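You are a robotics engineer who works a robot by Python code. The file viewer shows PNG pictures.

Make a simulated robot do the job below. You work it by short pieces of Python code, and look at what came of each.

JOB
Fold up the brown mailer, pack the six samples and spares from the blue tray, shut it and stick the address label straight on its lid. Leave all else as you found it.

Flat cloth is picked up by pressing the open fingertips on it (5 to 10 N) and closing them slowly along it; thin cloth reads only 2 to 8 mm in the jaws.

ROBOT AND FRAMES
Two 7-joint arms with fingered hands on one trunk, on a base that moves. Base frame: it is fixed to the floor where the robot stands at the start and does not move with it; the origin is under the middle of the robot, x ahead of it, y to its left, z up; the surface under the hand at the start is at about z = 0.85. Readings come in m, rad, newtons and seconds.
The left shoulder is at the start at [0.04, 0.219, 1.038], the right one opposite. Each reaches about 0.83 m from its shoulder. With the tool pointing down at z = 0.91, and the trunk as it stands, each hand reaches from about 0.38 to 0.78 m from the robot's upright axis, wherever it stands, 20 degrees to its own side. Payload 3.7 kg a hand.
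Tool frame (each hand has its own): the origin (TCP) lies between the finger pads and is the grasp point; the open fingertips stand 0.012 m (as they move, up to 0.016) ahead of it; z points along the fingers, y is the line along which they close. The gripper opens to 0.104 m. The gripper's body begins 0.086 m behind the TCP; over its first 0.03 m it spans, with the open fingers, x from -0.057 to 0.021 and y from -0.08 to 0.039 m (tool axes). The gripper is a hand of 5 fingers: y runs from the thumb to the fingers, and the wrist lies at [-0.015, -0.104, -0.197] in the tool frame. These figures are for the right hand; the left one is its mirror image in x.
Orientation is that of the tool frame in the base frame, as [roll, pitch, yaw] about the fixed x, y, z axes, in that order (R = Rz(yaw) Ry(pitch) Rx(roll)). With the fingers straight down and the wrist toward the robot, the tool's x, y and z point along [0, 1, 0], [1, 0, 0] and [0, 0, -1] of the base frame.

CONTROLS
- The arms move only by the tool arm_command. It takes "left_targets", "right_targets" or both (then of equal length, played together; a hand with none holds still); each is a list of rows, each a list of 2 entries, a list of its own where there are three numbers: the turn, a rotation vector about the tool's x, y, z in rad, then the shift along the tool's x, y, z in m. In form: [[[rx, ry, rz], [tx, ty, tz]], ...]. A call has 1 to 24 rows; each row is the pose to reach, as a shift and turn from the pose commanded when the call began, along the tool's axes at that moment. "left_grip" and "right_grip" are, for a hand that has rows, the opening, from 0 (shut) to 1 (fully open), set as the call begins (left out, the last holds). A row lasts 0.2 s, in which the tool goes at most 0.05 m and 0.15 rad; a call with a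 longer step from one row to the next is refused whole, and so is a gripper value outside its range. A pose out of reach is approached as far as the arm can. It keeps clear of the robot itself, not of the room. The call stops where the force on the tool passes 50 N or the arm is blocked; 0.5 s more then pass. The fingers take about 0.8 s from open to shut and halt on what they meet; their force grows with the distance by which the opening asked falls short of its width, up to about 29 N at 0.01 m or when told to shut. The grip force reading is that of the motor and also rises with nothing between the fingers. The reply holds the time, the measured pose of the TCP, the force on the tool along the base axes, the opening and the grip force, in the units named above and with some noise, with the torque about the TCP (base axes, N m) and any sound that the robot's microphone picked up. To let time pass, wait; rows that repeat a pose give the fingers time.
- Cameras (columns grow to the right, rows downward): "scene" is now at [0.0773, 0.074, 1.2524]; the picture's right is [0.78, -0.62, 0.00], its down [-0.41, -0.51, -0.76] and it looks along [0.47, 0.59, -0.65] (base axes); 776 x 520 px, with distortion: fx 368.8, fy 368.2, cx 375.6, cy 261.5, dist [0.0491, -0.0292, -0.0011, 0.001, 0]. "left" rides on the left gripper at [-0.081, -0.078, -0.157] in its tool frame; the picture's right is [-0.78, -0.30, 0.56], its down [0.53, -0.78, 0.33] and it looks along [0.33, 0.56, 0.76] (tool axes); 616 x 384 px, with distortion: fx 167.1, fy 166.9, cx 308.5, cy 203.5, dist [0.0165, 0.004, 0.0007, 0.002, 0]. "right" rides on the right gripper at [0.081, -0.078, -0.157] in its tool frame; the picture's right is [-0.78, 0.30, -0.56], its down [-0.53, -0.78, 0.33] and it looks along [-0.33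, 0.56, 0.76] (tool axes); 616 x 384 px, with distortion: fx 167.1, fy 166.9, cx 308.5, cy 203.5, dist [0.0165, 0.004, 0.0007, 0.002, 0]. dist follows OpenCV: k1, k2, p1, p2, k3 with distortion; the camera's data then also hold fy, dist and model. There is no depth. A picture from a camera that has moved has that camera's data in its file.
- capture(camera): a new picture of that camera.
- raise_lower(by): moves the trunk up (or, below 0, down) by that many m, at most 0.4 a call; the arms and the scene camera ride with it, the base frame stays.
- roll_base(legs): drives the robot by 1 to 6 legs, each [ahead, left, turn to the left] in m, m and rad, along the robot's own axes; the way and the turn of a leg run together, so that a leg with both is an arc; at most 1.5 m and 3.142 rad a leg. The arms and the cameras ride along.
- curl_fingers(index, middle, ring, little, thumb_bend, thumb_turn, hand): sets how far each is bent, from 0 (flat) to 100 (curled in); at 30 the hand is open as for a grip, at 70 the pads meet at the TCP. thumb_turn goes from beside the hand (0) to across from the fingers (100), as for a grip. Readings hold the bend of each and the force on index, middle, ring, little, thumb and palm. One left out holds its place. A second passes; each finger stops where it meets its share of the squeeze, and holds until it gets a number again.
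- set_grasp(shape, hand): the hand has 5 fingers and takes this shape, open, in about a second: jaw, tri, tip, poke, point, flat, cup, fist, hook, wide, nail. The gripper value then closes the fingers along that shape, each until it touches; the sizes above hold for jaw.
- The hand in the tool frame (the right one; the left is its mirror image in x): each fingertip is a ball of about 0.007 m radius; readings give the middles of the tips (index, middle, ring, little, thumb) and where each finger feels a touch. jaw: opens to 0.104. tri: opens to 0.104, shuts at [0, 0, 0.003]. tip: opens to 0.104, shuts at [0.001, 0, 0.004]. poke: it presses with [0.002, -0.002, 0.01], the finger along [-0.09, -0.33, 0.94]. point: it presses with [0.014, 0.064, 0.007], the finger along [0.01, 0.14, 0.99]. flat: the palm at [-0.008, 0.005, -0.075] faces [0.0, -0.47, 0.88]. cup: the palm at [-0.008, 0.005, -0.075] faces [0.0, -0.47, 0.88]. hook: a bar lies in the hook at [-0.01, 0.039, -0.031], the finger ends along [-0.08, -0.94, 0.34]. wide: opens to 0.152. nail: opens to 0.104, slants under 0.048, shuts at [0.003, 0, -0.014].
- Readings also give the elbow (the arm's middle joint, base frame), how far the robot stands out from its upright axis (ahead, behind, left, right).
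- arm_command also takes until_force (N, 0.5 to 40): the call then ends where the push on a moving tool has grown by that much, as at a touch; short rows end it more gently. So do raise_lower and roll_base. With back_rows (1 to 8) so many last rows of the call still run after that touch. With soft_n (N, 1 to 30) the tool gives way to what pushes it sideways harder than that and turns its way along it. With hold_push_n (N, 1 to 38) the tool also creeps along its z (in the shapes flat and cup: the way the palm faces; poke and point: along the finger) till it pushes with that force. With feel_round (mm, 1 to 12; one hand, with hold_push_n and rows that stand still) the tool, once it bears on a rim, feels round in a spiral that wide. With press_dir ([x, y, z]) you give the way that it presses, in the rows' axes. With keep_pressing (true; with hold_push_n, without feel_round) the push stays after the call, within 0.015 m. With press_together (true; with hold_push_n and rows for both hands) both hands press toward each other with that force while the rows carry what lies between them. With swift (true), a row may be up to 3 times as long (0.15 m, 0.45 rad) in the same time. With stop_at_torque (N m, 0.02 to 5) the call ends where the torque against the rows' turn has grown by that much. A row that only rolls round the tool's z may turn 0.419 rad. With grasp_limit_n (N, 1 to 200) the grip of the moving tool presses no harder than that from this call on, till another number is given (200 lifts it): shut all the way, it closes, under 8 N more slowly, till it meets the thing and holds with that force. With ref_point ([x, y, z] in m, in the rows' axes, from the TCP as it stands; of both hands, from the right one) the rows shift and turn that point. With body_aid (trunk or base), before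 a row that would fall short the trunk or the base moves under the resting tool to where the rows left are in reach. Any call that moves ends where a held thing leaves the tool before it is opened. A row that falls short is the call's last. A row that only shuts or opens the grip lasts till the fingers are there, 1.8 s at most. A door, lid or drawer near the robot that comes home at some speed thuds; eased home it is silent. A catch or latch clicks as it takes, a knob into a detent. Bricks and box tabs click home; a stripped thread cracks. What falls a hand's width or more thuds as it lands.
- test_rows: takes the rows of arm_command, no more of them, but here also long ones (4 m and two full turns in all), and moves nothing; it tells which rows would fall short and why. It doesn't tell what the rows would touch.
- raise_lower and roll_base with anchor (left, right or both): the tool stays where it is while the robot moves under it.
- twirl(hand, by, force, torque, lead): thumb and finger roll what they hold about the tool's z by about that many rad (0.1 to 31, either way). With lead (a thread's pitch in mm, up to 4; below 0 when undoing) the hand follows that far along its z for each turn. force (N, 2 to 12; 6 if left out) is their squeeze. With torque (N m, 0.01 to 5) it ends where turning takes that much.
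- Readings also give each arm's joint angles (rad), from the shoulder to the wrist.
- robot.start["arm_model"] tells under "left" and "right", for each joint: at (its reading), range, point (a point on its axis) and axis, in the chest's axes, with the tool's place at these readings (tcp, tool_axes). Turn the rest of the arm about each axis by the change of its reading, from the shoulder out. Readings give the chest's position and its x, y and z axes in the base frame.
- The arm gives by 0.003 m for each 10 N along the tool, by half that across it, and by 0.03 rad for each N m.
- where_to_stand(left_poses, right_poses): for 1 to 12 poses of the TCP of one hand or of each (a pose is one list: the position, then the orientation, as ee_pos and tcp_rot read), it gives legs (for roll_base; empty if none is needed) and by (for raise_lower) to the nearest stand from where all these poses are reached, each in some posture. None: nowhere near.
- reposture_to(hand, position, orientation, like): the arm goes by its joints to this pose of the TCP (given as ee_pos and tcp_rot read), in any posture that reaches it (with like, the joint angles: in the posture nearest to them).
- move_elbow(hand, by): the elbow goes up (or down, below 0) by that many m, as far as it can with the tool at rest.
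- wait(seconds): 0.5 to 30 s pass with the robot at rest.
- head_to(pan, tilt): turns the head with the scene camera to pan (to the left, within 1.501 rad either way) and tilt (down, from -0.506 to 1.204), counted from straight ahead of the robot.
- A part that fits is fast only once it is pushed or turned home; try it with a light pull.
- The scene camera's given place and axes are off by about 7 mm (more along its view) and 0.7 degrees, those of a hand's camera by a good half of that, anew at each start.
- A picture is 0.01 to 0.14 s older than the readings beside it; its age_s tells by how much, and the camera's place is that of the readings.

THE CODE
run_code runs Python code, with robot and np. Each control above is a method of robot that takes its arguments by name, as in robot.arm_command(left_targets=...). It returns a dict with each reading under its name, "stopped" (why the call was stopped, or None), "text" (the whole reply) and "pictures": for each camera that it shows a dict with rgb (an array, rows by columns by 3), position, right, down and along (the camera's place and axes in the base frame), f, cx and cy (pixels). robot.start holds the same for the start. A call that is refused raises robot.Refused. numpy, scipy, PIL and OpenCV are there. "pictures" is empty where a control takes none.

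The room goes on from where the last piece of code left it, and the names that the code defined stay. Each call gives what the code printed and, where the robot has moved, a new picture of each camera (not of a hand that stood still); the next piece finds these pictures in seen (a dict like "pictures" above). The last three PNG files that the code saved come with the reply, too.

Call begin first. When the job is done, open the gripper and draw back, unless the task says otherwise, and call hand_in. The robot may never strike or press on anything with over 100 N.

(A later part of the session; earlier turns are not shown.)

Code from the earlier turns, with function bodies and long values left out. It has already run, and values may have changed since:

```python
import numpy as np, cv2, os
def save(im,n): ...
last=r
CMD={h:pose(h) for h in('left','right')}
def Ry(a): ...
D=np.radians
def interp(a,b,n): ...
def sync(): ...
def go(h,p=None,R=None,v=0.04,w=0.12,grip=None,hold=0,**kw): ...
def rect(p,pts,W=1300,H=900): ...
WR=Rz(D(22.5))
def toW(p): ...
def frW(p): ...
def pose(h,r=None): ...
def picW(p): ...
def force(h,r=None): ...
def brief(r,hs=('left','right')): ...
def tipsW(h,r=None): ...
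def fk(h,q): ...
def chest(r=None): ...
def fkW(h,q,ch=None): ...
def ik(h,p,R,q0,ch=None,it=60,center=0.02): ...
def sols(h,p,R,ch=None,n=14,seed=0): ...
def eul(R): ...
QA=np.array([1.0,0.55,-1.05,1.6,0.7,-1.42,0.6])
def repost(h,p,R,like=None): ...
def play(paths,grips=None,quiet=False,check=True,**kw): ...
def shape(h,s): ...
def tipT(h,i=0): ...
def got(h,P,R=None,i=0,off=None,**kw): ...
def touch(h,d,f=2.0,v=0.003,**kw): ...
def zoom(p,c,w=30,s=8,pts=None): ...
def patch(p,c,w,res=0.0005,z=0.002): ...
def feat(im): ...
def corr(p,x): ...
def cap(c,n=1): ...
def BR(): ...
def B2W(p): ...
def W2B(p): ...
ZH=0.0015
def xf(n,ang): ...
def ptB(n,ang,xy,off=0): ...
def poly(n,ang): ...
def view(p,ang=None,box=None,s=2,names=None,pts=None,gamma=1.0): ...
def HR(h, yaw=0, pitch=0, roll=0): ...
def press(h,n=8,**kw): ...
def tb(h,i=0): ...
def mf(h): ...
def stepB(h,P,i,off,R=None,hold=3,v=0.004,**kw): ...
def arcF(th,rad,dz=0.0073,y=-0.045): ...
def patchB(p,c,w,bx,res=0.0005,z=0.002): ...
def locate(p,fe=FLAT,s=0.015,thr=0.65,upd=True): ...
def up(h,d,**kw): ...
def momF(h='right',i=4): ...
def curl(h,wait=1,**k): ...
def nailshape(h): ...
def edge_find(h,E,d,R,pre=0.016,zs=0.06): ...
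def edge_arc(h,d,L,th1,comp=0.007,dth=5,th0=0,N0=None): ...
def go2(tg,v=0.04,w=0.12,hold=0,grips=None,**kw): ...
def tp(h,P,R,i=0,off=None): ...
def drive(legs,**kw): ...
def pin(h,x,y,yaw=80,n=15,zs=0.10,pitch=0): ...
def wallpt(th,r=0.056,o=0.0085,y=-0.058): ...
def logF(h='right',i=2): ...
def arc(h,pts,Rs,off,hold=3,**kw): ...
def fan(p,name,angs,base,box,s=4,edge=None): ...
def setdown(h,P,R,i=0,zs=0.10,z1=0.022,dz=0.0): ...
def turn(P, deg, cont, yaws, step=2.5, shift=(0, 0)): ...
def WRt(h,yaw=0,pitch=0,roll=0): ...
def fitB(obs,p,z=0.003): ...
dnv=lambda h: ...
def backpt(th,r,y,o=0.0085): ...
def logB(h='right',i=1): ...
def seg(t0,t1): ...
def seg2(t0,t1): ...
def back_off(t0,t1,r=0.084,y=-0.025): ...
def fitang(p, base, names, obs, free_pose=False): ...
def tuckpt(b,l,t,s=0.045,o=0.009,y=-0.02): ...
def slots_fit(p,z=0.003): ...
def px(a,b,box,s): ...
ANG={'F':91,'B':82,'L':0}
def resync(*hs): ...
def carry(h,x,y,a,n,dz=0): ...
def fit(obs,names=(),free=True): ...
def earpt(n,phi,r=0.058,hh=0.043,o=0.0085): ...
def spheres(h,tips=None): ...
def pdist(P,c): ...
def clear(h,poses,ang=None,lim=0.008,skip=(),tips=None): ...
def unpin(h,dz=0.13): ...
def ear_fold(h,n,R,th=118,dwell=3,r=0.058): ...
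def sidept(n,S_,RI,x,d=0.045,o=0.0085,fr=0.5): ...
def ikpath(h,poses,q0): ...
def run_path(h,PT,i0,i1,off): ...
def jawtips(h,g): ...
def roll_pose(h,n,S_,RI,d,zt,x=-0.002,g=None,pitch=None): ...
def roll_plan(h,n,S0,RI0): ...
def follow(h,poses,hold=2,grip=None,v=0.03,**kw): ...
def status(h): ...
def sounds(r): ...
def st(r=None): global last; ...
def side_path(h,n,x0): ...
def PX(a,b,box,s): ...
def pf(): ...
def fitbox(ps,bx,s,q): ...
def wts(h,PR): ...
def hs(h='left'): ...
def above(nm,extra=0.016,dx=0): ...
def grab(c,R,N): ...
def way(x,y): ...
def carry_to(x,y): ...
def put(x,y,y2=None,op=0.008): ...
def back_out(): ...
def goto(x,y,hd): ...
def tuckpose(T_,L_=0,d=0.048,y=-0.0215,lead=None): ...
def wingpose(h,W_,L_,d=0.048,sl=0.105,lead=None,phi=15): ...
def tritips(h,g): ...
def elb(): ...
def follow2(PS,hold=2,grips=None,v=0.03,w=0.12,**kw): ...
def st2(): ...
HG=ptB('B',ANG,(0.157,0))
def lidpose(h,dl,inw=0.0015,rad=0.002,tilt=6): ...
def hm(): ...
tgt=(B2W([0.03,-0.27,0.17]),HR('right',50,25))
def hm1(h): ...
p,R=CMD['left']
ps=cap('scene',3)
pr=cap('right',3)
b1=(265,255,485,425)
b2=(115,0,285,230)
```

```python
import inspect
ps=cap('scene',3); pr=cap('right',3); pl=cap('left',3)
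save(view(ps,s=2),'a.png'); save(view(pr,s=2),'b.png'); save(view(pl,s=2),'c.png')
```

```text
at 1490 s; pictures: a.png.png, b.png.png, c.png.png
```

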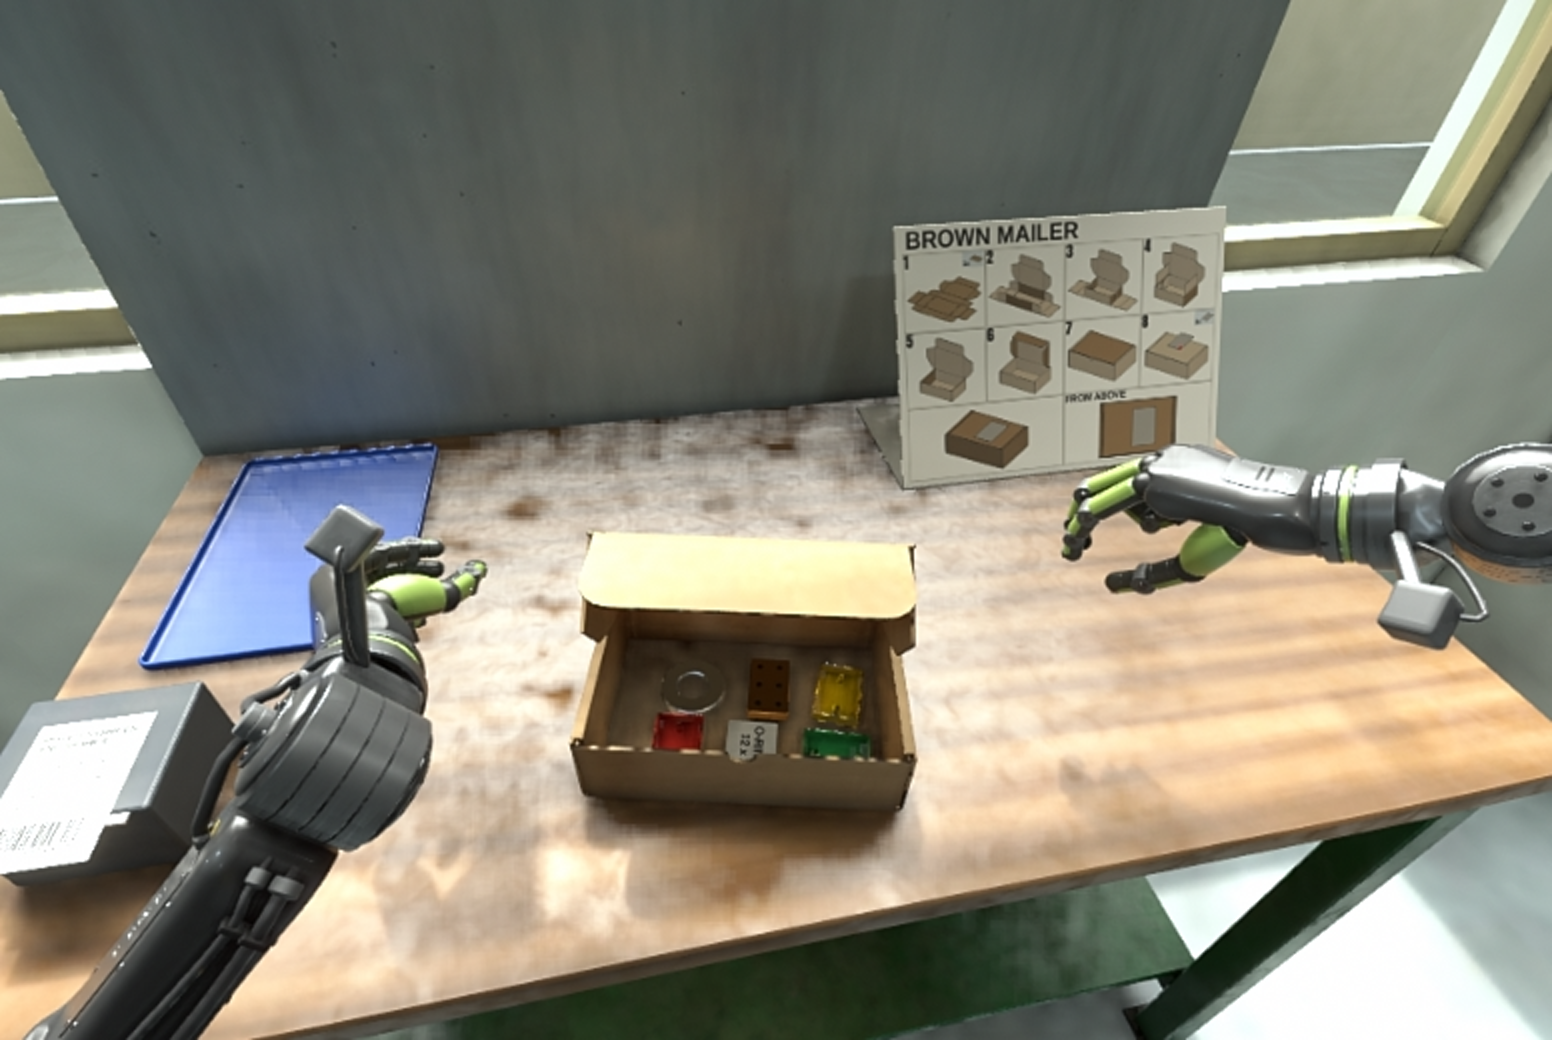

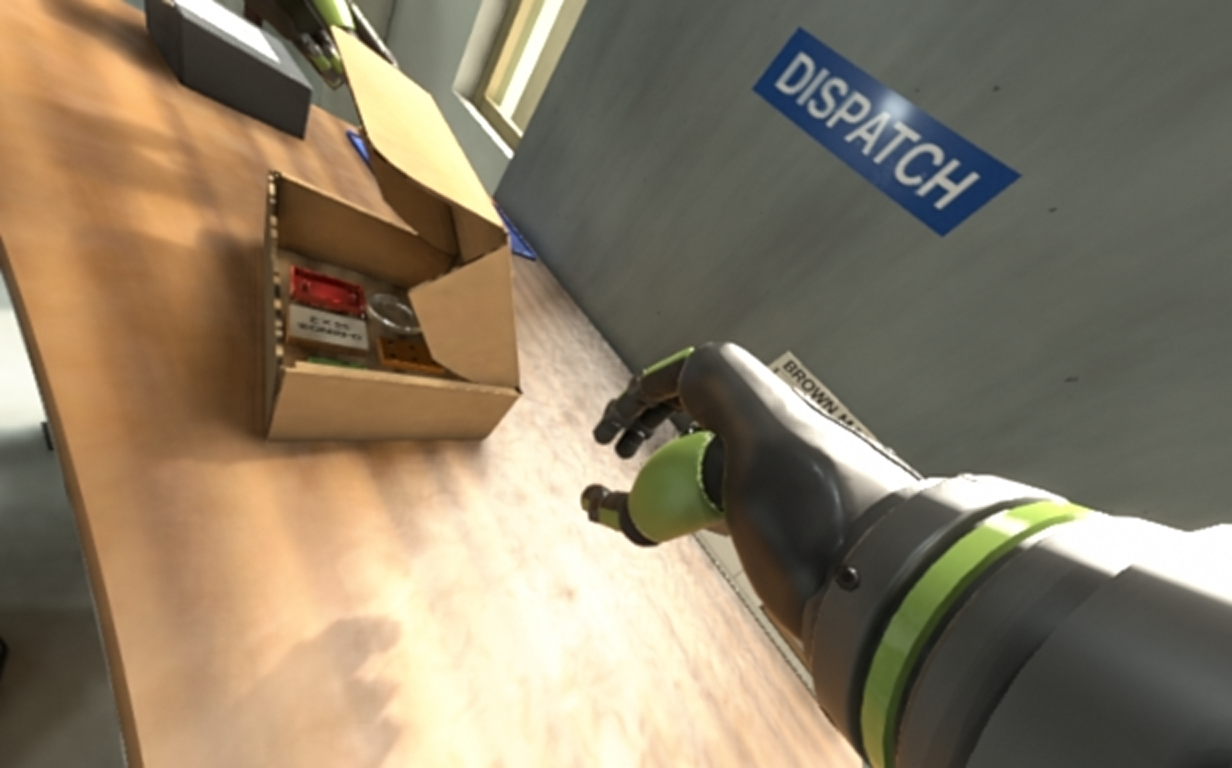

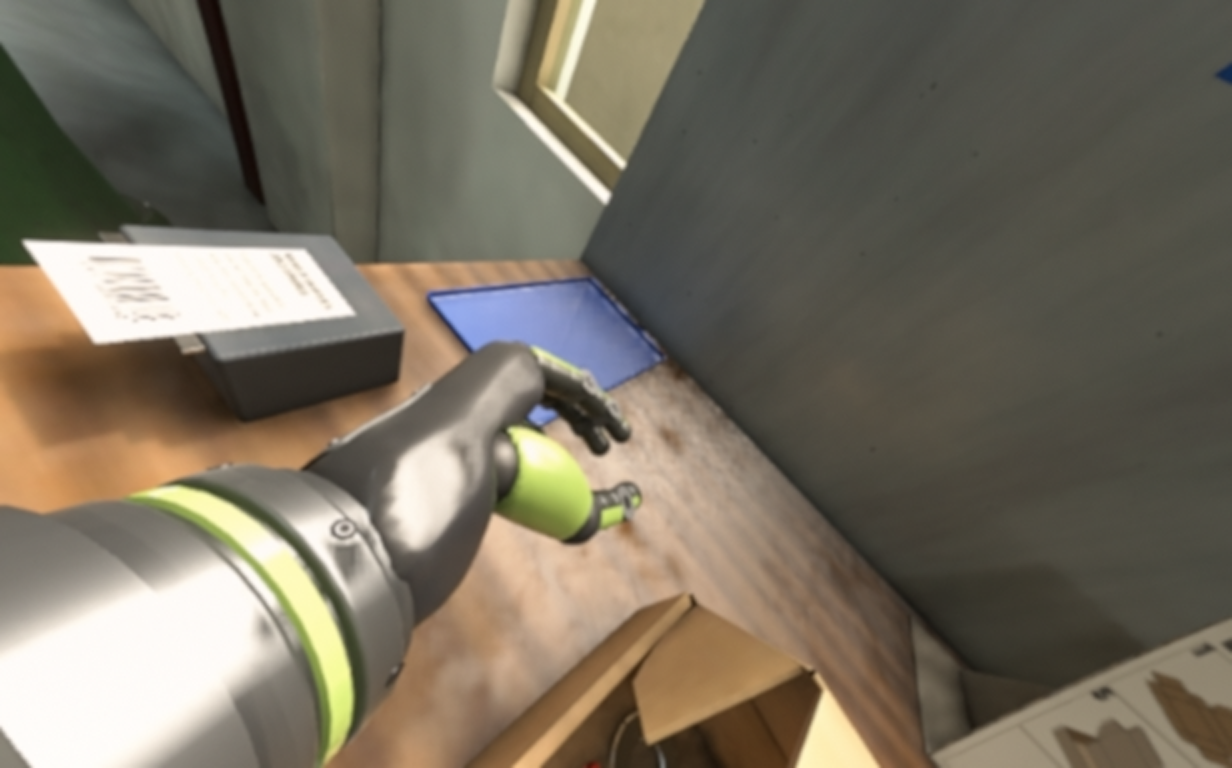

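```python
b1=(265,255,485,425); b2=(115,0,285,230)
ANG.update(Wl=90,Wr=90,L=35,T=58)
obs=[(ps,'F',(-0.082,0.1225),PX(168,855,b1,6)),(ps,'F',(-0.082,-0.1225),PX(1106,897,b1,6)),
(ps,'F',(-0.158,0.1225),PX(134,710,b1,6)),(ps,'F',(-0.158,-0.1225),PX(1146,758,b1,6)),
(ps,'T',(0.316,0.109),PX(190,68,b1,6)),(ps,'T',(0.316,-0.109),PX(1136,107,b1,6)),
(ps,'Wl',(0.284,0.18),PX(158,368,b1,6)),(ps,'Wr',(0.284,-0.18),PX(1155,408,b1,6)),
(pr,'Wr',(0.284,-0.18),PX(448,728,b2,5)),(pr,'T',(0.316,-0.109),PX(688,575,b2,5)),
(pr,'Sr',(-0.082,-0.1245),PX(95,1100,b2,5)),(pr,'Sr',(0.082,-0.1245),PX(632,1100,b2,5)),(pr,'L',(0.157,-0.114),PX(722,975,b2,5))]
fit(obs,['F','B','L','Wl','Wr'])
save(view(ps,ANG,b1,6,names=['F','B','L','T','Wl','Wr','Sl','Sr']),'a'); save(view(pr,ANG,b2,5,names=['F','B','L','T','Wl','Wr','Sr']),'b')
print(last['text'])
```

```text
pose -0.0381 -0.0965 -13.88 {'F': 86.9, 'B': 88.2, 'L': 33.8, 'Wl': 86.7, 'Wr': 85.8} [ 1.5  0.4 -1.2  0.8  0.1  0.  -0.1 -0.   1.1 -0.2 -0.9 -0.3  0.  -0.1 -0.5  0.4 -0.7  1.   0.6 -1.1 -0.3  0.2  1.8 -0.4  0.1 -1.2]
t: 1489.8
left_ee_pos: [0.4523, 0.4666, 1.0144]
left_tcp_rot: [-3.004, 1.136, 3.108]
left_ft_force: [-0.8, -0.3, -0.7]
left_wrist_torque: [0.01, 0.0, 0.04]
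left_finger_gap: 0.0238
left_gripper_force: 0.0
left_shape: tri
left_bend: [61.0, 61.0, 95.0, 96.0, 61.0, 100.0]
left_finger forces: [0.1, 0.1, 0.0, 0.0, 0.0, 0.0]
left_fingertips: [[-0.0092, 0.0175, 0.0041], [0.0091, 0.0194, 0.0039], [0.0253, -0.007, -0.0552], [0.0362, -0.0073, -0.0619], [0.0005, -0.0186, 0.0032]]
left_joint angles: [0.274, 0.494, -0.452, 2.299, -0.323, -1.504, 2.189]
left_elbow: [0.0499, 0.5383, 0.9288]
right_ee_pos: [0.5531, -0.0139, 1.0202]
right_tcp_rot: [2.707, -0.005, 2.629]
right_ft_force: [0.2, 0.6, -0.1]
right_wrist_torque: [0.0, 0.0, 0.02]
right_finger_gap: 0.0225
right_gripper_force: 0.0
right_shape: tri
right_bend: [61.0, 62.0, 95.0, 96.0, 62.0, 100.0]
right_finger forces: [0.0, 0.1, 0.1, 0.0, 0.0, 0.0]
right_fingertips: [[0.0083, 0.0187, 0.0037], [-0.0092, 0.0183, 0.0042], [-0.0252, -0.0073, -0.0562], [-0.0363, -0.0088, -0.0617], [0.0001, -0.0197, 0.0029]]
right_joint angles: [0.909, 1.218, -0.855, 1.702, 2.005, -0.757, -0.731]
right_elbow: [0.2223, -0.32, 1.1297]
left joints allow a turn about the tool's z of: [2.443, -0.873]
trunk travel left (down, up): [-0.431, 0.041]
robot x, y, heading: [-0.0193, 0.1576, 0.184]
stands out: [0.57, 0.322, 0.434, 0.583]
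chest position: [-0.0121, 0.1573, 1.1932]
chest axes: [[0.983, 0.1837, -0.0016], [-0.1837, 0.983, 0.0009], [0.0017, -0.0006, 1.0]]
head pan, tilt: [0.0, 0.698]
at 1490 s; pictures: a.png, b.png
```

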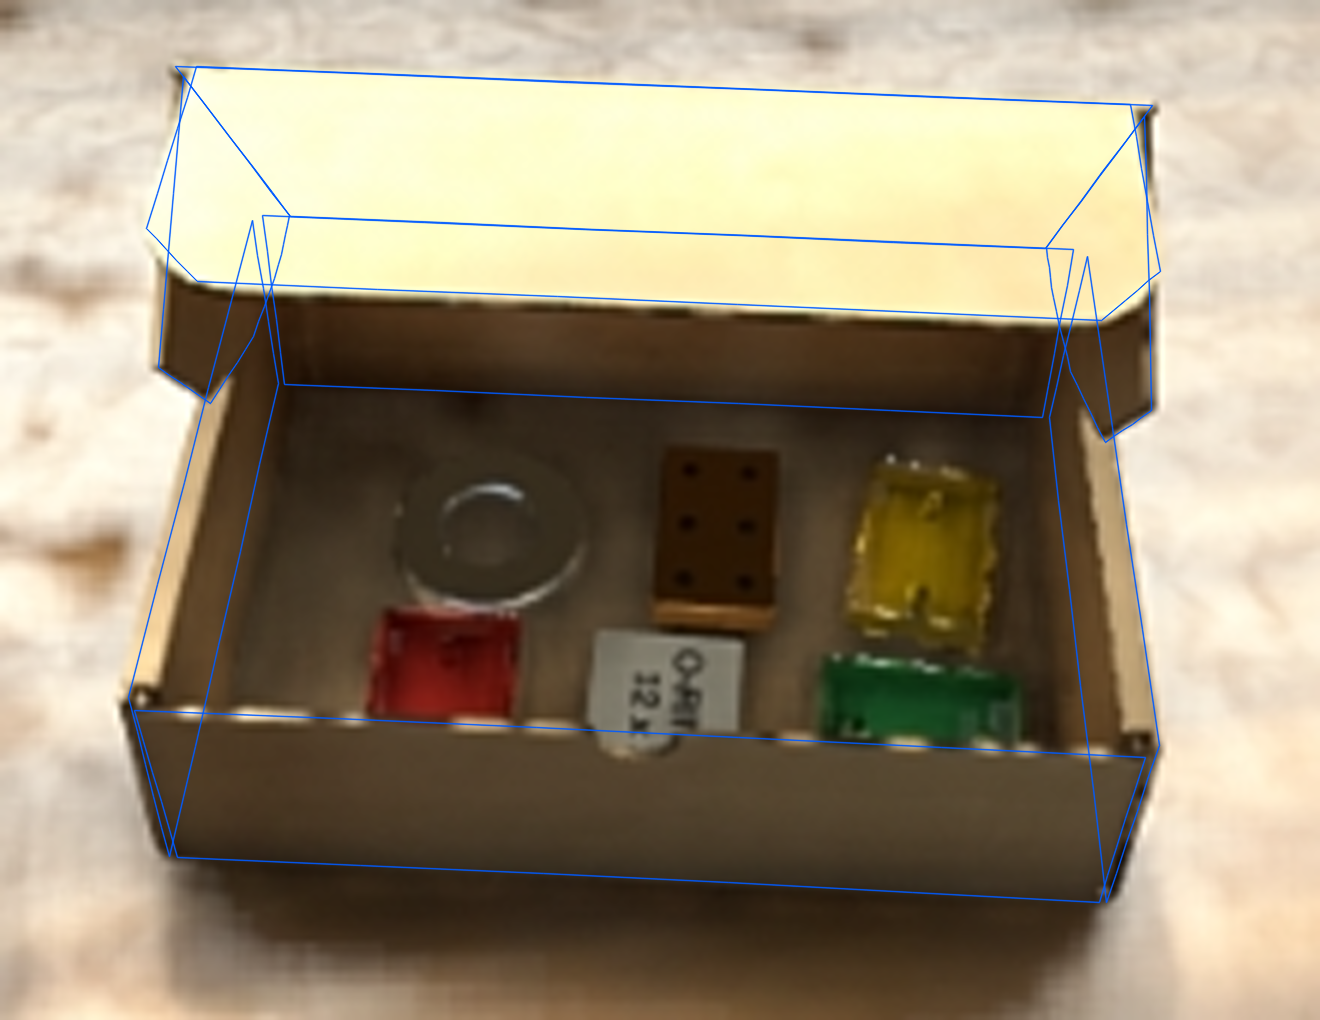

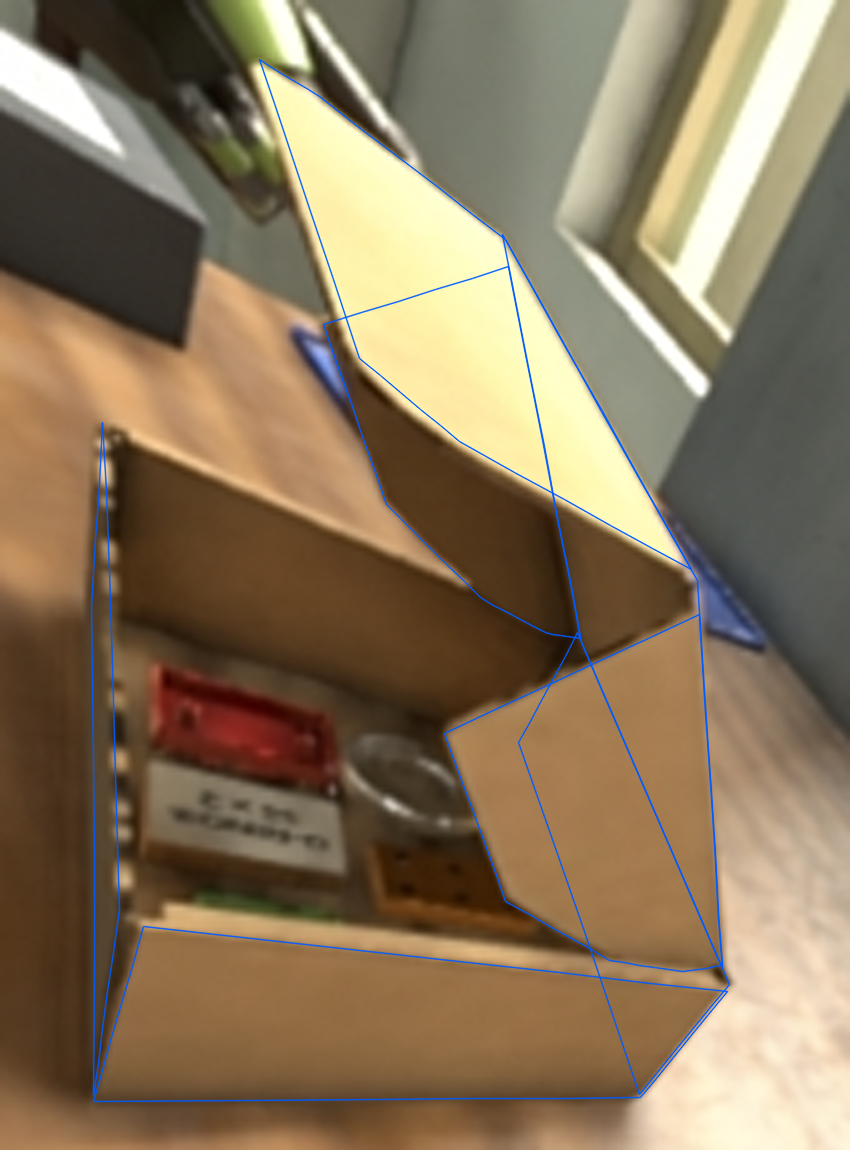

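```python
ANG['T']=60
HG=ptB('L',ANG,(0.157,0)); print('hinge',HG,'front top',ptB('F',ANG,(-0.158,0),0.0015))
print('chest B',W2B(chest()[0]))
def angs(al,T): 
    a=dict(ANG); a['L']=180-a['B']-al; a['T']=T; return a
xw=ptB('B',ANG,(0.082+0.058,0),-0.0015)[0]; print('xw',xw)
for yaw in (70,80,90,100):
  for pitch in (10,25,40):
    for roll in (0,-12,12):
        R=HR('left',yaw,pitch,roll); T=jawtips('left',0)
        p=B2W([xw+0.008,0.012,0.058])-R@T[0]
        q,e,m=ik('left',p,R,QA)
        print(yaw,pitch,roll,'e %.3f m %.2f'%(e,m),end=' '); clear('left',[(p,R)],ANG,lim=0.003,tips=T)
```

```text
hinge [0.0844 0.     0.0765] front top [-0.0846  0.      0.0775]
chest B [-0.4959 -0.0098  0.3432]
xw 0.08533284600486377
70 10 0 e 0.000 m 0.71 clear left {'T/cam': (-0.0192, 0), 'L/cam': (0.0014, 0), 'L/index': (0.0005, 0), 'B/index': (-0.0005, 0), 'B/indextip': (0.0015, 0), 'L/thumb': (-0.0031, 0), 'B/thumb': (-0.0039, 0), 'B/thumbtip': (0.0016, 0)}
70 10 -12 e 0.000 m 0.80 clear left {'L/palm': (0.0002, 0), 'L/ring': (-0.0045, 0), 'Wl/ring': (-0.0001, 0), 'L/wrist': (-0.0099, 0), 'T/wrist': (-0.0067, 0), 'Wl/wrist': (-0.0072, 0), 'T/cam': (-0.0085, 0), 'L/index': (-0.0019, 0), 'B/index': (-0.0031, 0), 'B/indextip': (0.0015, 0), 'L/thumb': (-0.0078, 0), 'B/thumb': (-0.0077, 0), 'B/thumbtip': (0.0012, 0)}
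70 10 12 e 0.000 m 0.59 clear left {'L/cam': (-0.0048, 0), 'T/cam': (-0.0034, 0), 'Wl/cam': (0.001, 0), 'B/index': (0.0022, 0), 'B/indextip': (0.0015, 0), 'B/thumb': (-0.0003, 0), 'L/thumb': (0.0008, 0), 'B/thumbtip': (0.0018, 0)}
70 25 0 e 0.000 m 0.74 clear left {'L/palm': (0.0029, 0), 'L/ring': (0.0018, 0), 'Wl/ring': (0.0018, 0), 'Wl/cam': (0.0022, 0), 'B/index': (-0.0017, 0), 'L/index': (-0.0005, 0), 'B/indextip': (0.0015, 0), 'L/thumb': (-0.0079, 0), 'B/thumb': (-0.0066, 0), 'B/thumbtip': (0.0021, 0)}
70 25 -12 e 0.000 m 0.87 clear left {'L/palm': (-0.017, 0), 'L/ring': (-0.023, 0), 'Wl/ring': (-0.023, 0), 'L/index': (-0.0042, 0), 'B/index': (-0.0043, 0), 'B/indextip': (0.0015, 0), 'L/thumb': (-0.014, 0), 'B/thumb': (-0.0086, 0), 'B/thumbtip': (0.0015, 0)}
70 25 12 e 0.000 m 0.61 clear left {'B/index': (0.001, 0), 'L/index': (0.002, 0), 'B/indextip': (0.0015, 0), 'B/thumb': (-0.002, 0), 'L/thumb': (-0.002, 0), 'B/thumbtip': (0.0023, 0)}
70 40 0 e 0.000 m 0.65 clear left {'L/palm': (-0.016, 0), 'Wl/palm': (-0.0156, 0), 'L/index': (-0.0028, 0), 'B/index': (-0.0028, 0), 'B/indextip': (0.0015, 0), 'L/thumb': (-0.0144, 0), 'Wl/thumb': (-0.0033, 0), 'B/thumb': (-0.0103, 0), 'B/thumbtip': (0.0028, 0)}
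70 40 -12 e 0.000 m 0.76 clear left {'L/palm': (-0.0157, 0), 'Wl/palm': (-0.011, 0), 'L/ring': (-0.0008, 0), 'Wl/ring': (-0.0058, 0), 'L/index': (-0.0074, 0), 'B/index': (-0.0054, 0), 'B/indextip': (0.0015, 0), 'L/thumb': (-0.0029, 0), 'B/thumb': (-0.0089, 0), 'B/thumbtip': (0.0022, 0)}
70 40 12 e 0.000 m 0.56 clear left {'L/palm': (0.0026, 0), 'Wl/palm': (0.0026, 0), 'B/index': (-0.0001, 0), 'L/index': (0.0016, 0), 'B/indextip': (0.0015, 0), 'L/thumb': (-0.0091, 0), 'Wl/thumb': (0.0024, 0), 'B/thumb': (-0.0091, 0)}
80 10 0 e 0.000 m 0.63 clear left {'L/cam': (-0.0114, 0), 'T/cam': (-0.011, 0), 'Wl/cam': (-0.0044, 0), 'L/index': (0.0003, 0), 'B/index': (-0.0006, 0), 'B/indextip': (0.0015, 0), 'B/thumb': (0.0001, 0), 'L/thumb': (0.0006, 0)}
80 10 -12 e 0.000 m 0.75 clear left {'T/cam': (-0.0076, 0), 'L/cam': (-0.0043, 0), 'Wl/cam': (-0.0034, 0), 'L/index': (-0.0024, 0), 'B/index': (-0.0034, 0), 'B/indextip': (0.0015, 0), 'L/thumb': (-0.0033, 0), 'B/thumb': (-0.0039, 0)}
80 10 12 e 0.000 m 0.35 clear left {'B/index': (0.0022, 0), 'L/index': (0.003, 0), 'B/indextip': (0.0015, 0)}
80 25 0 e 0.000 m 0.64 clear left {'B/index': (-0.0012, 0), 'L/index': (-0.0001, 0), 'B/indextip': (0.0015, 0), 'L/thumb': (-0.0021, 0), 'B/thumb': (-0.0021, 0)}
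80 25 -12 e 0.000 m 0.76 clear left {'L/palm': (-0.006, 0), 'L/ring': (-0.0052, 0), 'Wl/ring': (-0.0052, 0), 'L/index': (-0.0037, 0), 'B/index': (-0.004, 0), 'B/indextip': (0.0015, 0), 'L/thumb': (-0.0103, 0), 'B/thumb': (-0.0065, 0)}
80 25 12 e 0.000 m 0.30 clear left {'B/index': (0.0016, 0), 'L/index': (0.0025, 0), 'B/indextip': (0.0015, 0)}
80 40 0 e 0.000 m 0.58 clear left {'L/palm': (-0.001, 0), 'Wl/palm': (-0.001, 0), 'B/index': (-0.0018, 0), 'L/index': (-0.001, 0), 'B/indextip': (0.0015, 0), 'L/thumb': (-0.0093, 0), 'Wl/thumb': (0.001, 0), 'B/thumb': (-0.0091, 0)}
80 40 -12 e 0.000 m 0.66 clear left {'L/palm': (-0.0219, 0), 'Wl/palm': (-0.0191, 0), 'L/index': (-0.0059, 0), 'B/index': (-0.0045, 0), 'B/indextip': (0.0015, 0), 'L/thumb': (-0.0105, 0), 'Wl/thumb': (-0.0022, 0), 'B/thumb': (-0.01, 0)}
80 40 12 e 0.010 m 0.00 clear left {'B/index': (0.0011, 0), 'L/index': (0.0026, 0), 'B/indextip': (0.0015, 0), 'B/thumb': (0.0003, 0), 'L/thumb': (0.0003, 0)}
90 10 0 e 0.000 m 0.53 clear left {'L/cam': (0.0022, 0), 'Wl/cam': (0.0029, 0), 'B/index': (-0.0007, 0), 'L/index': (0.0002, 0), 'B/indextip': (0.0015, 0)}
90 10 -12 e 0.000 m 0.69 clear left {'Wl/cam': (0.0007, 0), 'L/index': (-0.0027, 0), 'B/index': (-0.0035, 0), 'B/indextip': (0.0015, 0), 'L/thumb': (0.0004, 0), 'B/thumb': (0.0001, 0)}
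90 10 12 e 0.022 m 0.00 clear left {'B/index': (0.0021, 0), 'L/index': (0.0029, 0), 'B/indextip': (0.0015, 0)}
90 25 0 e 0.000 m 0.52 clear left {'B/index': (-0.0007, 0), 'L/index': (0.0004, 0), 'B/indextip': (0.0015, 0)}
90 25 -12 e 0.000 m 0.67 clear left {'L/index': (-0.003, 0), 'B/index': (-0.0035, 0), 'B/indextip': (0.0015, 0), 'L/thumb': (-0.0034, 0), 'B/thumb': (-0.0029, 0)}
90 25 12 e 0.027 m 0.30 clear left {'B/index': (0.0021, 0), 'B/indextip': (0.0015, 0)}
90 40 0 e 0.002 m 0.10 clear left {'B/index': (-0.0007, 0), 'L/index': (0.0008, 0), 'B/indextip': (0.0015, 0), 'B/thumb': (-0.0005, 0), 'L/thumb': (-0.0005, 0)}
90 40 -12 e 0.000 m 0.58 clear left {'L/palm': (-0.007, 0), 'Wl/palm': (-0.007, 0), 'L/index': (-0.0042, 0), 'B/index': (-0.0035, 0), 'B/indextip': (0.0015, 0), 'L/thumb': (-0.0105, 0), 'Wl/thumb': (-0.0026, 0), 'B/thumb': (-0.0101, 0)}
90 40 12 e 0.039 m 0.35 clear left {'B/index': (0.0022, 0), 'B/indextip': (0.0015, 0)}
100 10 0 e 0.003 m 0.15 clear left {'B/index': (-0.0008, 0), 'L/index': (0.0001, 0), 'B/indextip': (0.0015, 0)}
100 10 -12 e 0.000 m 0.60 clear left {'L/index': (-0.0028, 0), 'B/index': (-0.0036, 0), 'B/indextip': (0.0015, 0)}
100 10 12 e 0.044 m 0.00 clear left {'B/index': (0.002, 0), 'L/index': (0.0028, 0), 'B/indextip': (0.0015, 0)}
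100 25 0 e 0.016 m 0.35 clear left {'L/index': (0.0008, 0), 'B/index': (-0.0002, 0), 'B/indextip': (0.0015, 0)}
100 25 -12 e 0.000 m 0.56 clear left {'L/index': (-0.0021, 0), 'B/index': (-0.003, 0), 'B/indextip': (0.0015, 0), 'B/thumb': (0.0029, 0), 'L/thumb': (0.0029, 0)}
100 25 12 e 0.053 m 0.30 clear left {'B/index': (0.0026, 0), 'B/indextip': (0.0015, 0)}
100 40 0 e 0.036 m 0.00 clear left {'B/index': (0.0004, 0), 'L/index': (0.0019, 0), 'B/indextip': (0.0015, 0)}
100 40 -12 e 0.000 m 0.27 clear left {'L/index': (-0.0023, 0), 'B/index': (-0.0024, 0), 'B/indextip': (0.0015, 0), 'B/thumb': (-0.0019, 0), 'L/thumb': (-0.0019, 0)}
100 40 12 e 0.069 m 0.28 clear left {'B/indextip': (0.0015, 0)}
at 1490 s; pictures: none, as the robot has not moved
```

```python
resync('left','right')
p0=CMD['left'][0]
go('left',p0+[0,0,0.06],v=0.02); elb()
a=CMD['left']; b=(B2W([0.06,0.25,0.2]),HR('left',60,25))
P=interp(a,b,4)
for q in P:
    go('left',q[0],q[1],quiet=True); print(mf('left').round(1),last['left_joint angles'],last['stopped']); elb()
shape('left','jaw'); go('left',grip=0.0,hold=4,grasp_limit_n=200,quiet=True); print(last['left_fingertips'])
```

```text
L p [0.0257 0.1225 0.2242] F [0.4 0.2 0.3] gap 0.0238 ff [0.0, 0.0, 0.0, 0.1, 0.0, 0.0]
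elbows {'left': array([-0.274,  0.324,  0.092]), 'right': array([-0.489, -0.515,  0.276])} [-0.522  0.013  0.344]
[ 0.3  0.1 -0.3] [0.321, 0.846, -0.339, 2.293, 0.105, -1.058, 1.854] None
elbows {'left': array([-0.307,  0.429,  0.143]), 'right': array([-0.488, -0.519,  0.277])} [-0.522  0.013  0.344]
[ 0.9 -0.9 -0.8] [0.511, 1.196, -0.579, 2.065, 0.527, -0.414, 1.408] None
elbows {'left': array([-0.305,  0.489,  0.244]), 'right': array([-0.488, -0.519,  0.277])} [-0.522  0.013  0.344]
[-0.7 -0.5 -0.8] [1.086, 1.232, -1.129, 1.752, 2.142, -0.391, -0.456] None
elbows {'left': array([-0.268,  0.481,  0.298]), 'right': array([-0.486, -0.519,  0.281])} [-0.522  0.014  0.344]
[0.  0.2 0.1] [1.194, 1.011, -1.03, 1.405, 2.155, -0.993, -0.949] None
elbows {'left': array([-0.216,  0.44 ,  0.287]), 'right': array([-0.486, -0.519,  0.281])} [-0.522  0.013  0.344]
[[-0.0055, 0.0315, 0.0038], [0.0114, 0.0028, 0.0042], [0.0283, 0.0037, -0.0005], [0.0434, 0.0051, -0.0123], [-0.0012, -0.0029, 0.0024]]
at 1506 s; pictures: scene, left
```

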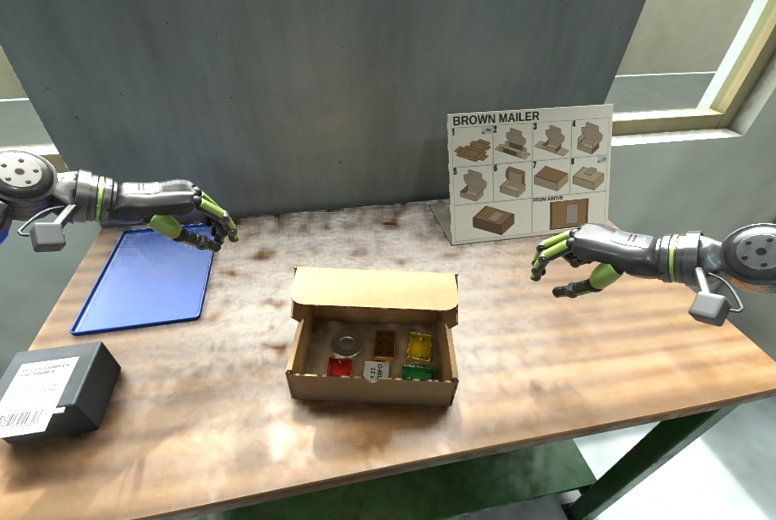

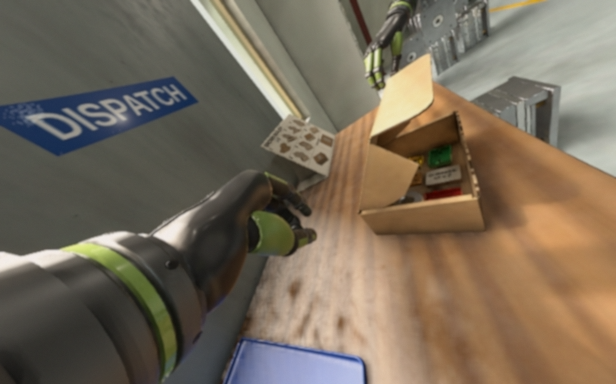

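```python
go('left',grip=0.15,hold=5,quiet=True); print(last['left_fingertips'],last['left_finger forces'])
RLs=HR('left',88,25,3); T=jawtips('left',0.15)
pL=B2W([xw+0.008,0.012,0.056])-RLs@T[0]
ex=BR()[:,0]
path=[(pL+ex*0.02+BR()@[0,0.12,0.06],RLs),(pL+ex*0.02+[0,0,0.01],RLs),(pL+ex*0.02,RLs)]
PP=[];a=CMD['left']
for b in path: PP+=interp(a,b,6); a=b
clear('left',PP,ANG,lim=0.015)
follow('left',path); st2(); elb(); print(last['left_joint angles'])
```

```text
[[-0.0057, 0.0152, 0.0035], [0.0106, 0.0152, 0.0037], [0.0272, 0.0142, -0.0001], [0.0427, 0.0168, -0.0124], [-0.0001, -0.016, 0.0031]] [0.0, 0.0, 0.0, 0.0, 0.0, 0.1]
clear left {}
Traceback (most recent call last):
  File "code178", line 9, in <module>
    follow('left',path); st2(); elb(); print(last['left_joint angles'])
    ~~~~~~^^^^^^^^^^^^^
  File "code80", line 5, in follow
    return play({h:out+[out[-1]]*hold},{h:grip} if grip is not None else None,quiet=True,**kw)
  File "code12", line 14, in play
    if 'fall short' in t: raise RuntimeError(t)
                          ^^^^^^^^^^^^^^^^^^^^^
RuntimeError: left hand would fall short: row 5, 6, 7, 8, 9, 10, 11, 12, 13 (row 5: the arm is stretched; short by 0.012 m and 0.035 rad; the last pose is in reach with the trunk moved by -0.1 m; with body_aid the robot looks for a place from which the rows are in reach)
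left fingertips at the last pose, as now bent (base frame): [[0.587, 0.271, 0.906], [0.604, 0.273, 0.905], [0.62, 0.278, 0.908], [0.636, 0.284, 0.919], [0.588, 0.3, 0.893]]
at 1507 s; pictures: scene, left
```

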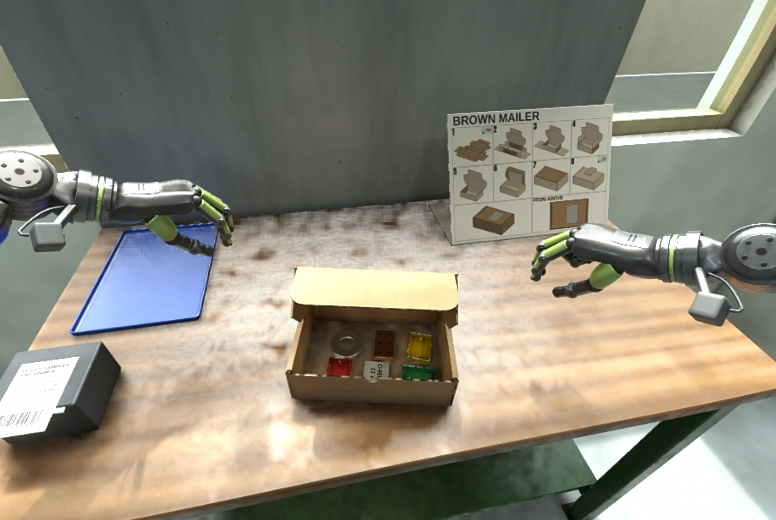

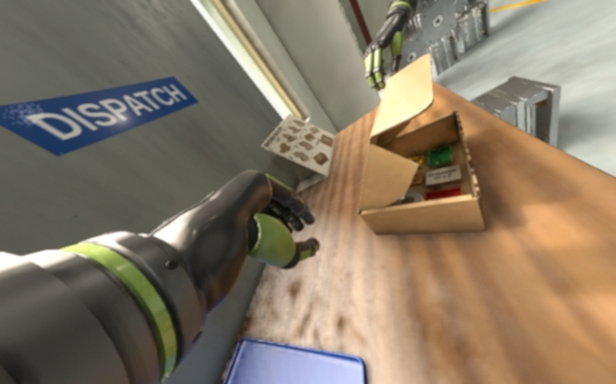

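```python
drive([[0.025,0,0]]); resync('left','right'); elb()
path=[(pL+ex*0.012+BR()@[0,0.12,0.06],HR('left',80,25,3)),(pL+ex*0.015+[0,0,0.01],RLs),(pL+ex*0.015,RLs)]
PP=[];a=CMD['left']
for b in path: PP+=interp(a,b,6); a=b
clear('left',PP,ANG,lim=0.015)
follow('left',path); st2(); elb(); print(last['left_joint angles'])
```

```text
[0.01, 0.1648, 0.187] None [-0.4961  0.0084  0.3453]
elbows {'left': array([-0.193,  0.434,  0.287]), 'right': array([-0.467, -0.523,  0.281])} [-0.497  0.008  0.344]
clear left {}
L idx [0.109 0.009 0.058] th [0.113 0.038 0.045] F [-0.2  0.2  0.1] [0.1, 0.0, 0.1, 0.0, 0.0, 0.1] g 0.0163
R idx [ 0.067 -0.244  0.175] th [ 0.051 -0.277  0.159] F [-0.1 -0.1  0.1] [0.0, 0.0, 0.0, 0.0, 0.0, 0.0] g 0.0225

elbows {'left': array([-0.119,  0.21 ,  0.231]), 'right': array([-0.461, -0.522,  0.281])} [-0.498  0.008  0.345]
[1.166, 0.23, -1.087, 0.644, 2.124, -1.262, -1.468]
at 1513 s; pictures: scene, right, left
```

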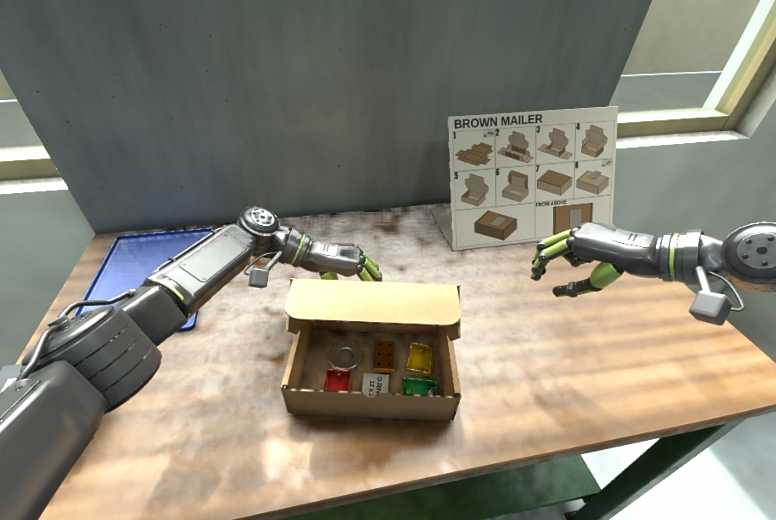

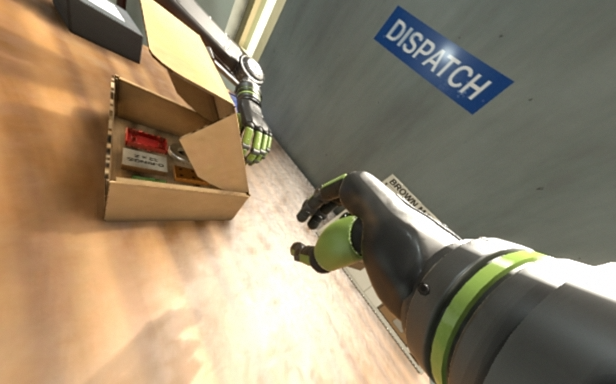

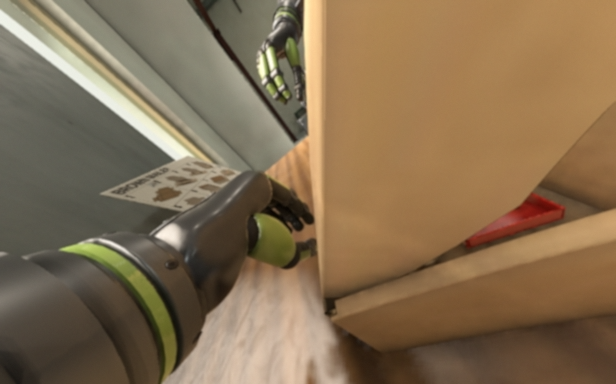

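```python
go('left',CMD['left'][0]-ex*0.012,v=0.004,hold=3,quiet=True); st2()
go('left',CMD['left'][0]-ex*0.003,v=0.002,hold=4,quiet=True); st2()
G=0.42; TR=jawtips('right',G); YR=0.0
def rpose(al,T,pitch,s=0.042,gap=0.0,y=None):
    a=angs(al,T); c=ptB('T',a,(0.316+s,YR if y is None else y),-0.0085-gap); R=HR('right',0,pitch)
    return (B2W(c)-R@TR[4],R)
def fgap(al,T,ps_):
    a=angs(al,T); R,t=xf('L',a); f=W2B(ps_[0]+ps_[1]@TR[1]); q=R.T@(f-t)
    return round(0.316-q[0],4),round(ZH-q[2]-0.0085,4)
PL=[(58,60,0),(52,68,4),(46,77,9),(40,86,14),(35,93,19),(31,97,23),(27,99,27),(24,99,30),(20,98,33)]
PP=[rpose(*k) for k in PL]
for k,p in zip(PL,PP): print(k,W2B(p[0]).round(3),'finger from crease, gap',fgap(k[0],k[1],p),'tip',ptB('T',angs(k[0],k[1]),(0.384,0),-0.0015).round(4))
clear('right',PP,[angs(k[0],k[1]) for k in PL],lim=0.004,tips=TR)
ikpath('right',PP,last['right_joint angles'])
```

```text
L idx [0.097 0.012 0.058] th [0.102 0.04  0.045] F [ 1.  -0.4  0.2] [1.6, 0.1, 0.0, 0.0, 0.0, 0.0] g 0.0163
R idx [ 0.067 -0.244  0.175] th [ 0.052 -0.276  0.159] F [ 0.3 -0.  -0.1] [0.0, 0.1, 0.0, 0.0, 0.1, 0.0] g 0.0225

L idx [0.092 0.012 0.056] th [0.097 0.04  0.043] F [1.7 0.1 0.5] [1.7, 0.1, 0.0, 0.1, 0.0, 0.0] g 0.0176
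R idx [ 0.067 -0.244  0.175] th [ 0.052 -0.276  0.159] F [-0.  -0.1  0.3] [0.0, 0.1, 0.0, 0.1, 0.0, 0.0] g 0.0225

(58, 60, 0) [-0.012  0.     0.221] finger from crease, gap (np.float64(0.0039), np.float64(0.0084)) tip [-0.0679  0.      0.2104]
(52, 68, 4) [-0.027 -0.     0.203] finger from crease, gap (np.float64(0.0104), np.float64(0.0036)) tip [-0.0793  0.      0.1845]
(46, 77, 9) [-0.037  0.     0.184] finger from crease, gap (np.float64(0.0171), np.float64(-0.0003)) tip [-0.0851  0.      0.1571]
(40, 86, 14) [-0.044  0.     0.164] finger from crease, gap (np.float64(0.0242), np.float64(-0.0032)) tip [-0.0857  0.      0.1308]
(35, 93, 19) [-0.048 -0.     0.149] finger from crease, gap (np.float64(0.0293), np.float64(-0.0042)) tip [-0.0832  0.      0.1108]
(31, 97, 23) [-0.05  -0.     0.137] finger from crease, gap (np.float64(0.0323), np.float64(-0.0046)) tip [-0.0809  0.      0.0968]
(27, 99, 27) [-0.053  0.     0.127] finger from crease, gap (np.float64(0.0338), np.float64(-0.0047)) tip [-0.0797  0.      0.0844]
(24, 99, 30) [-0.055 -0.     0.12 ] finger from crease, gap (np.float64(0.0338), np.float64(-0.0047)) tip [-0.0799  0.      0.0758]
(20, 98, 33) [-0.058  0.     0.11 ] finger from crease, gap (np.float64(0.0339), np.float64(-0.0053)) tip [-0.0806  0.      0.0646]
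clear right {'T/thumbtip': (-0.0, 4), 'L/indextip': (-0.0045, 8), 'L/middletip': (-0.0048, 8), 'L/ringtip': (-0.0016, 8), 'L/index': (0.0039, 8)}
    0 [ 1.91  0.34 -1.69  1.93  1.22 -1.49  1.65]
    4 [ 1.74  0.24 -1.89  2.23  0.67 -1.73  2.08]
    8 [ 1.18  0.27 -1.76  2.24 -0.1  -2.01  1.72]
  margin [ 0.51  0.48  0.38  0.32  0.28  0.19  0.1   0.02 -1.  ]
at 1516 s; pictures: scene, left
```

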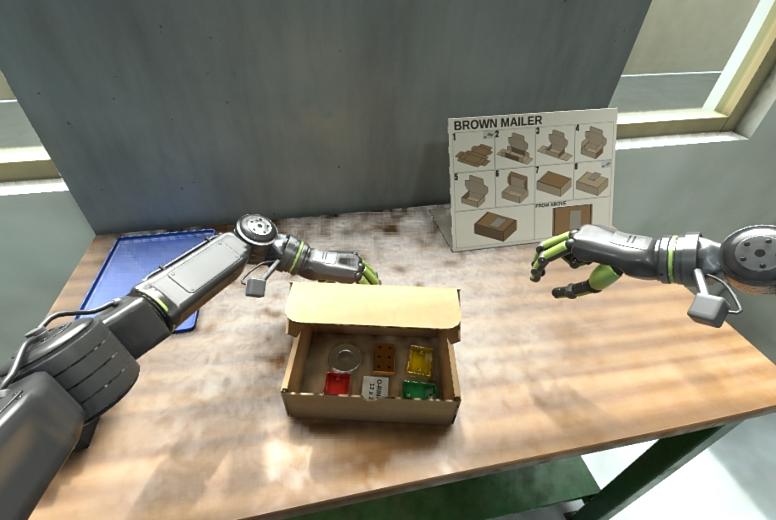

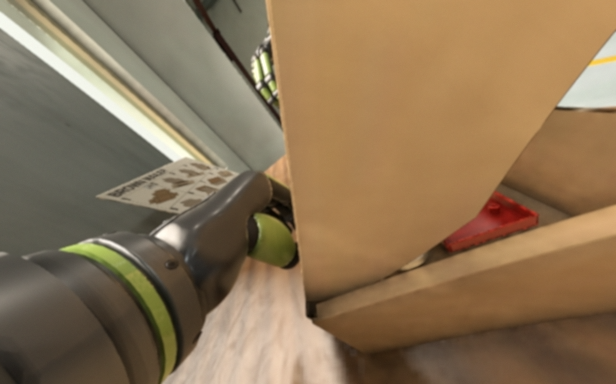

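```python
ps=cap('scene',3); pr=cap('right',3)
b1=(265,265,485,435); b2=(85,0,285,240)
save(view(ps,ANG,b1,6,names=['F']),'a'); save(view(pr,None,b2,5),'b')
YAW=0
def rpose(al,T,pitch,s=0.042,gap=0.0,y=None):
    a=angs(al,T); c=ptB('T',a,(0.316+s,YR if y is None else y),-0.0085-gap); R=HR('right',YAW,0)
    R=BR()@Ry(D(-pitch))@BR().T@R
    return (B2W(c)-R@TR[4],R)
def fgap(al,T,ps_):
    a=angs(al,T); R,t=xf('L',a); o=[]
    for i in range(3):
        q=R.T@(W2B(ps_[0]+ps_[1]@TR[i])-t); o.append((round(float(0.316-q[0]),3),round(float(ZH-q[2]-0.0085),4)))
    return o
for YAW in (0,15):
  for pe,G in ((15,0.7),(20,0.6),(25,0.52)):
    TR=jawtips('right',G)
    PL=[(58,60,0),(46,77,pe*.3),(35,93,pe*.6),(27,99,pe*.85),(24,99,pe*.92),(20,98,pe)]
    PP=[rpose(*k) for k in PL]; print(YAW,pe,G,fgap(24,99,PP[-2]),fgap(20,98,PP[-1])); ikpath('right',PP,last['right_joint angles'])
```

```text
0 15 0.7 [(0.068, 0.0017), (0.069, 0.0012), (0.067, 0.0049)] [(0.07, -0.0017), (0.07, -0.0023), (0.069, 0.0015)]
    0 [ 1.88  0.34 -1.68  1.88  1.2  -1.49  1.6 ]
    3 [ 1.64  0.29 -1.83  2.14  0.68 -1.65  1.95]
    5 [ 1.53  0.29 -1.82  2.15  0.54 -1.72  1.94]
  margin [0.52 0.48 0.4  0.36 0.32 0.29]
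0 20 0.6 [(0.056, 0.0001), (0.056, -0.0003), (0.054, 0.0033)] [(0.057, -0.0023), (0.058, -0.0027), (0.056, 0.001)]
    0 [ 1.89  0.34 -1.68  1.9   1.2  -1.49  1.62]
    3 [ 1.64  0.27 -1.87  2.19  0.6  -1.72  2.01]
    5 [ 1.5   0.27 -1.85  2.19  0.43 -1.81  1.97]
  margin [0.51 0.44 0.36 0.29 0.24 0.2 ]
0 25 0.52 [(0.046, -0.0015), (0.046, -0.0018), (0.044, 0.0016)] [(0.047, -0.0031), (0.047, -0.0035), (0.045, 0.0)]
    0 [ 1.9   0.34 -1.68  1.91  1.21 -1.49  1.63]
    3 [ 1.62  0.24 -1.9   2.22  0.52 -1.79  2.06]
    5 [ 1.44  0.25 -1.86  2.22  0.29 -1.9   1.96]
  margin [0.51 0.41 0.32 0.22 0.16 0.11]
15 15 0.7 [(0.065, -0.0011), (0.068, 0.0011), (0.07, 0.0075)] [(0.066, -0.0043), (0.07, -0.0024), (0.072, 0.0039)]
    0 [ 1.78  0.39 -1.57  1.89  1.15 -1.41  1.32]
    3 [ 1.54  0.37 -1.74  2.16  0.59 -1.54  1.63]
    5 [ 1.42  0.37 -1.71  2.18  0.44 -1.59  1.6 ]
  margin [0.6  0.46 0.38 0.35 0.34 0.34]
15 20 0.6 [(0.053, -0.0027), (0.057, -0.0002), (0.058, 0.0063)] [(0.054, -0.005), (0.058, -0.0026), (0.059, 0.0038)]
    0 [ 1.79  0.4  -1.57  1.91  1.16 -1.41  1.34]
    3 [ 1.53  0.36 -1.77  2.21  0.49 -1.6   1.67]
    5 [ 1.37  0.36 -1.73  2.22  0.31 -1.67  1.6 ]
  margin [0.59 0.42 0.34 0.3  0.29 0.29]
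15 25 0.52 [(0.043, -0.0043), (0.047, -0.0015), (0.047, 0.0051)] [(0.044, -0.0059), (0.048, -0.0032), (0.049, 0.0034)]
    0 [ 1.79  0.4  -1.58  1.93  1.16 -1.42  1.35]
    3 [ 1.51  0.34 -1.8   2.25  0.39 -1.67  1.7 ]
    5 [ 1.28  0.35 -1.72  2.26  0.14 -1.75  1.56]
  margin [0.58 0.39 0.3  0.26 0.26 0.26]
at 1516 s; pictures: a.png, b.png
```

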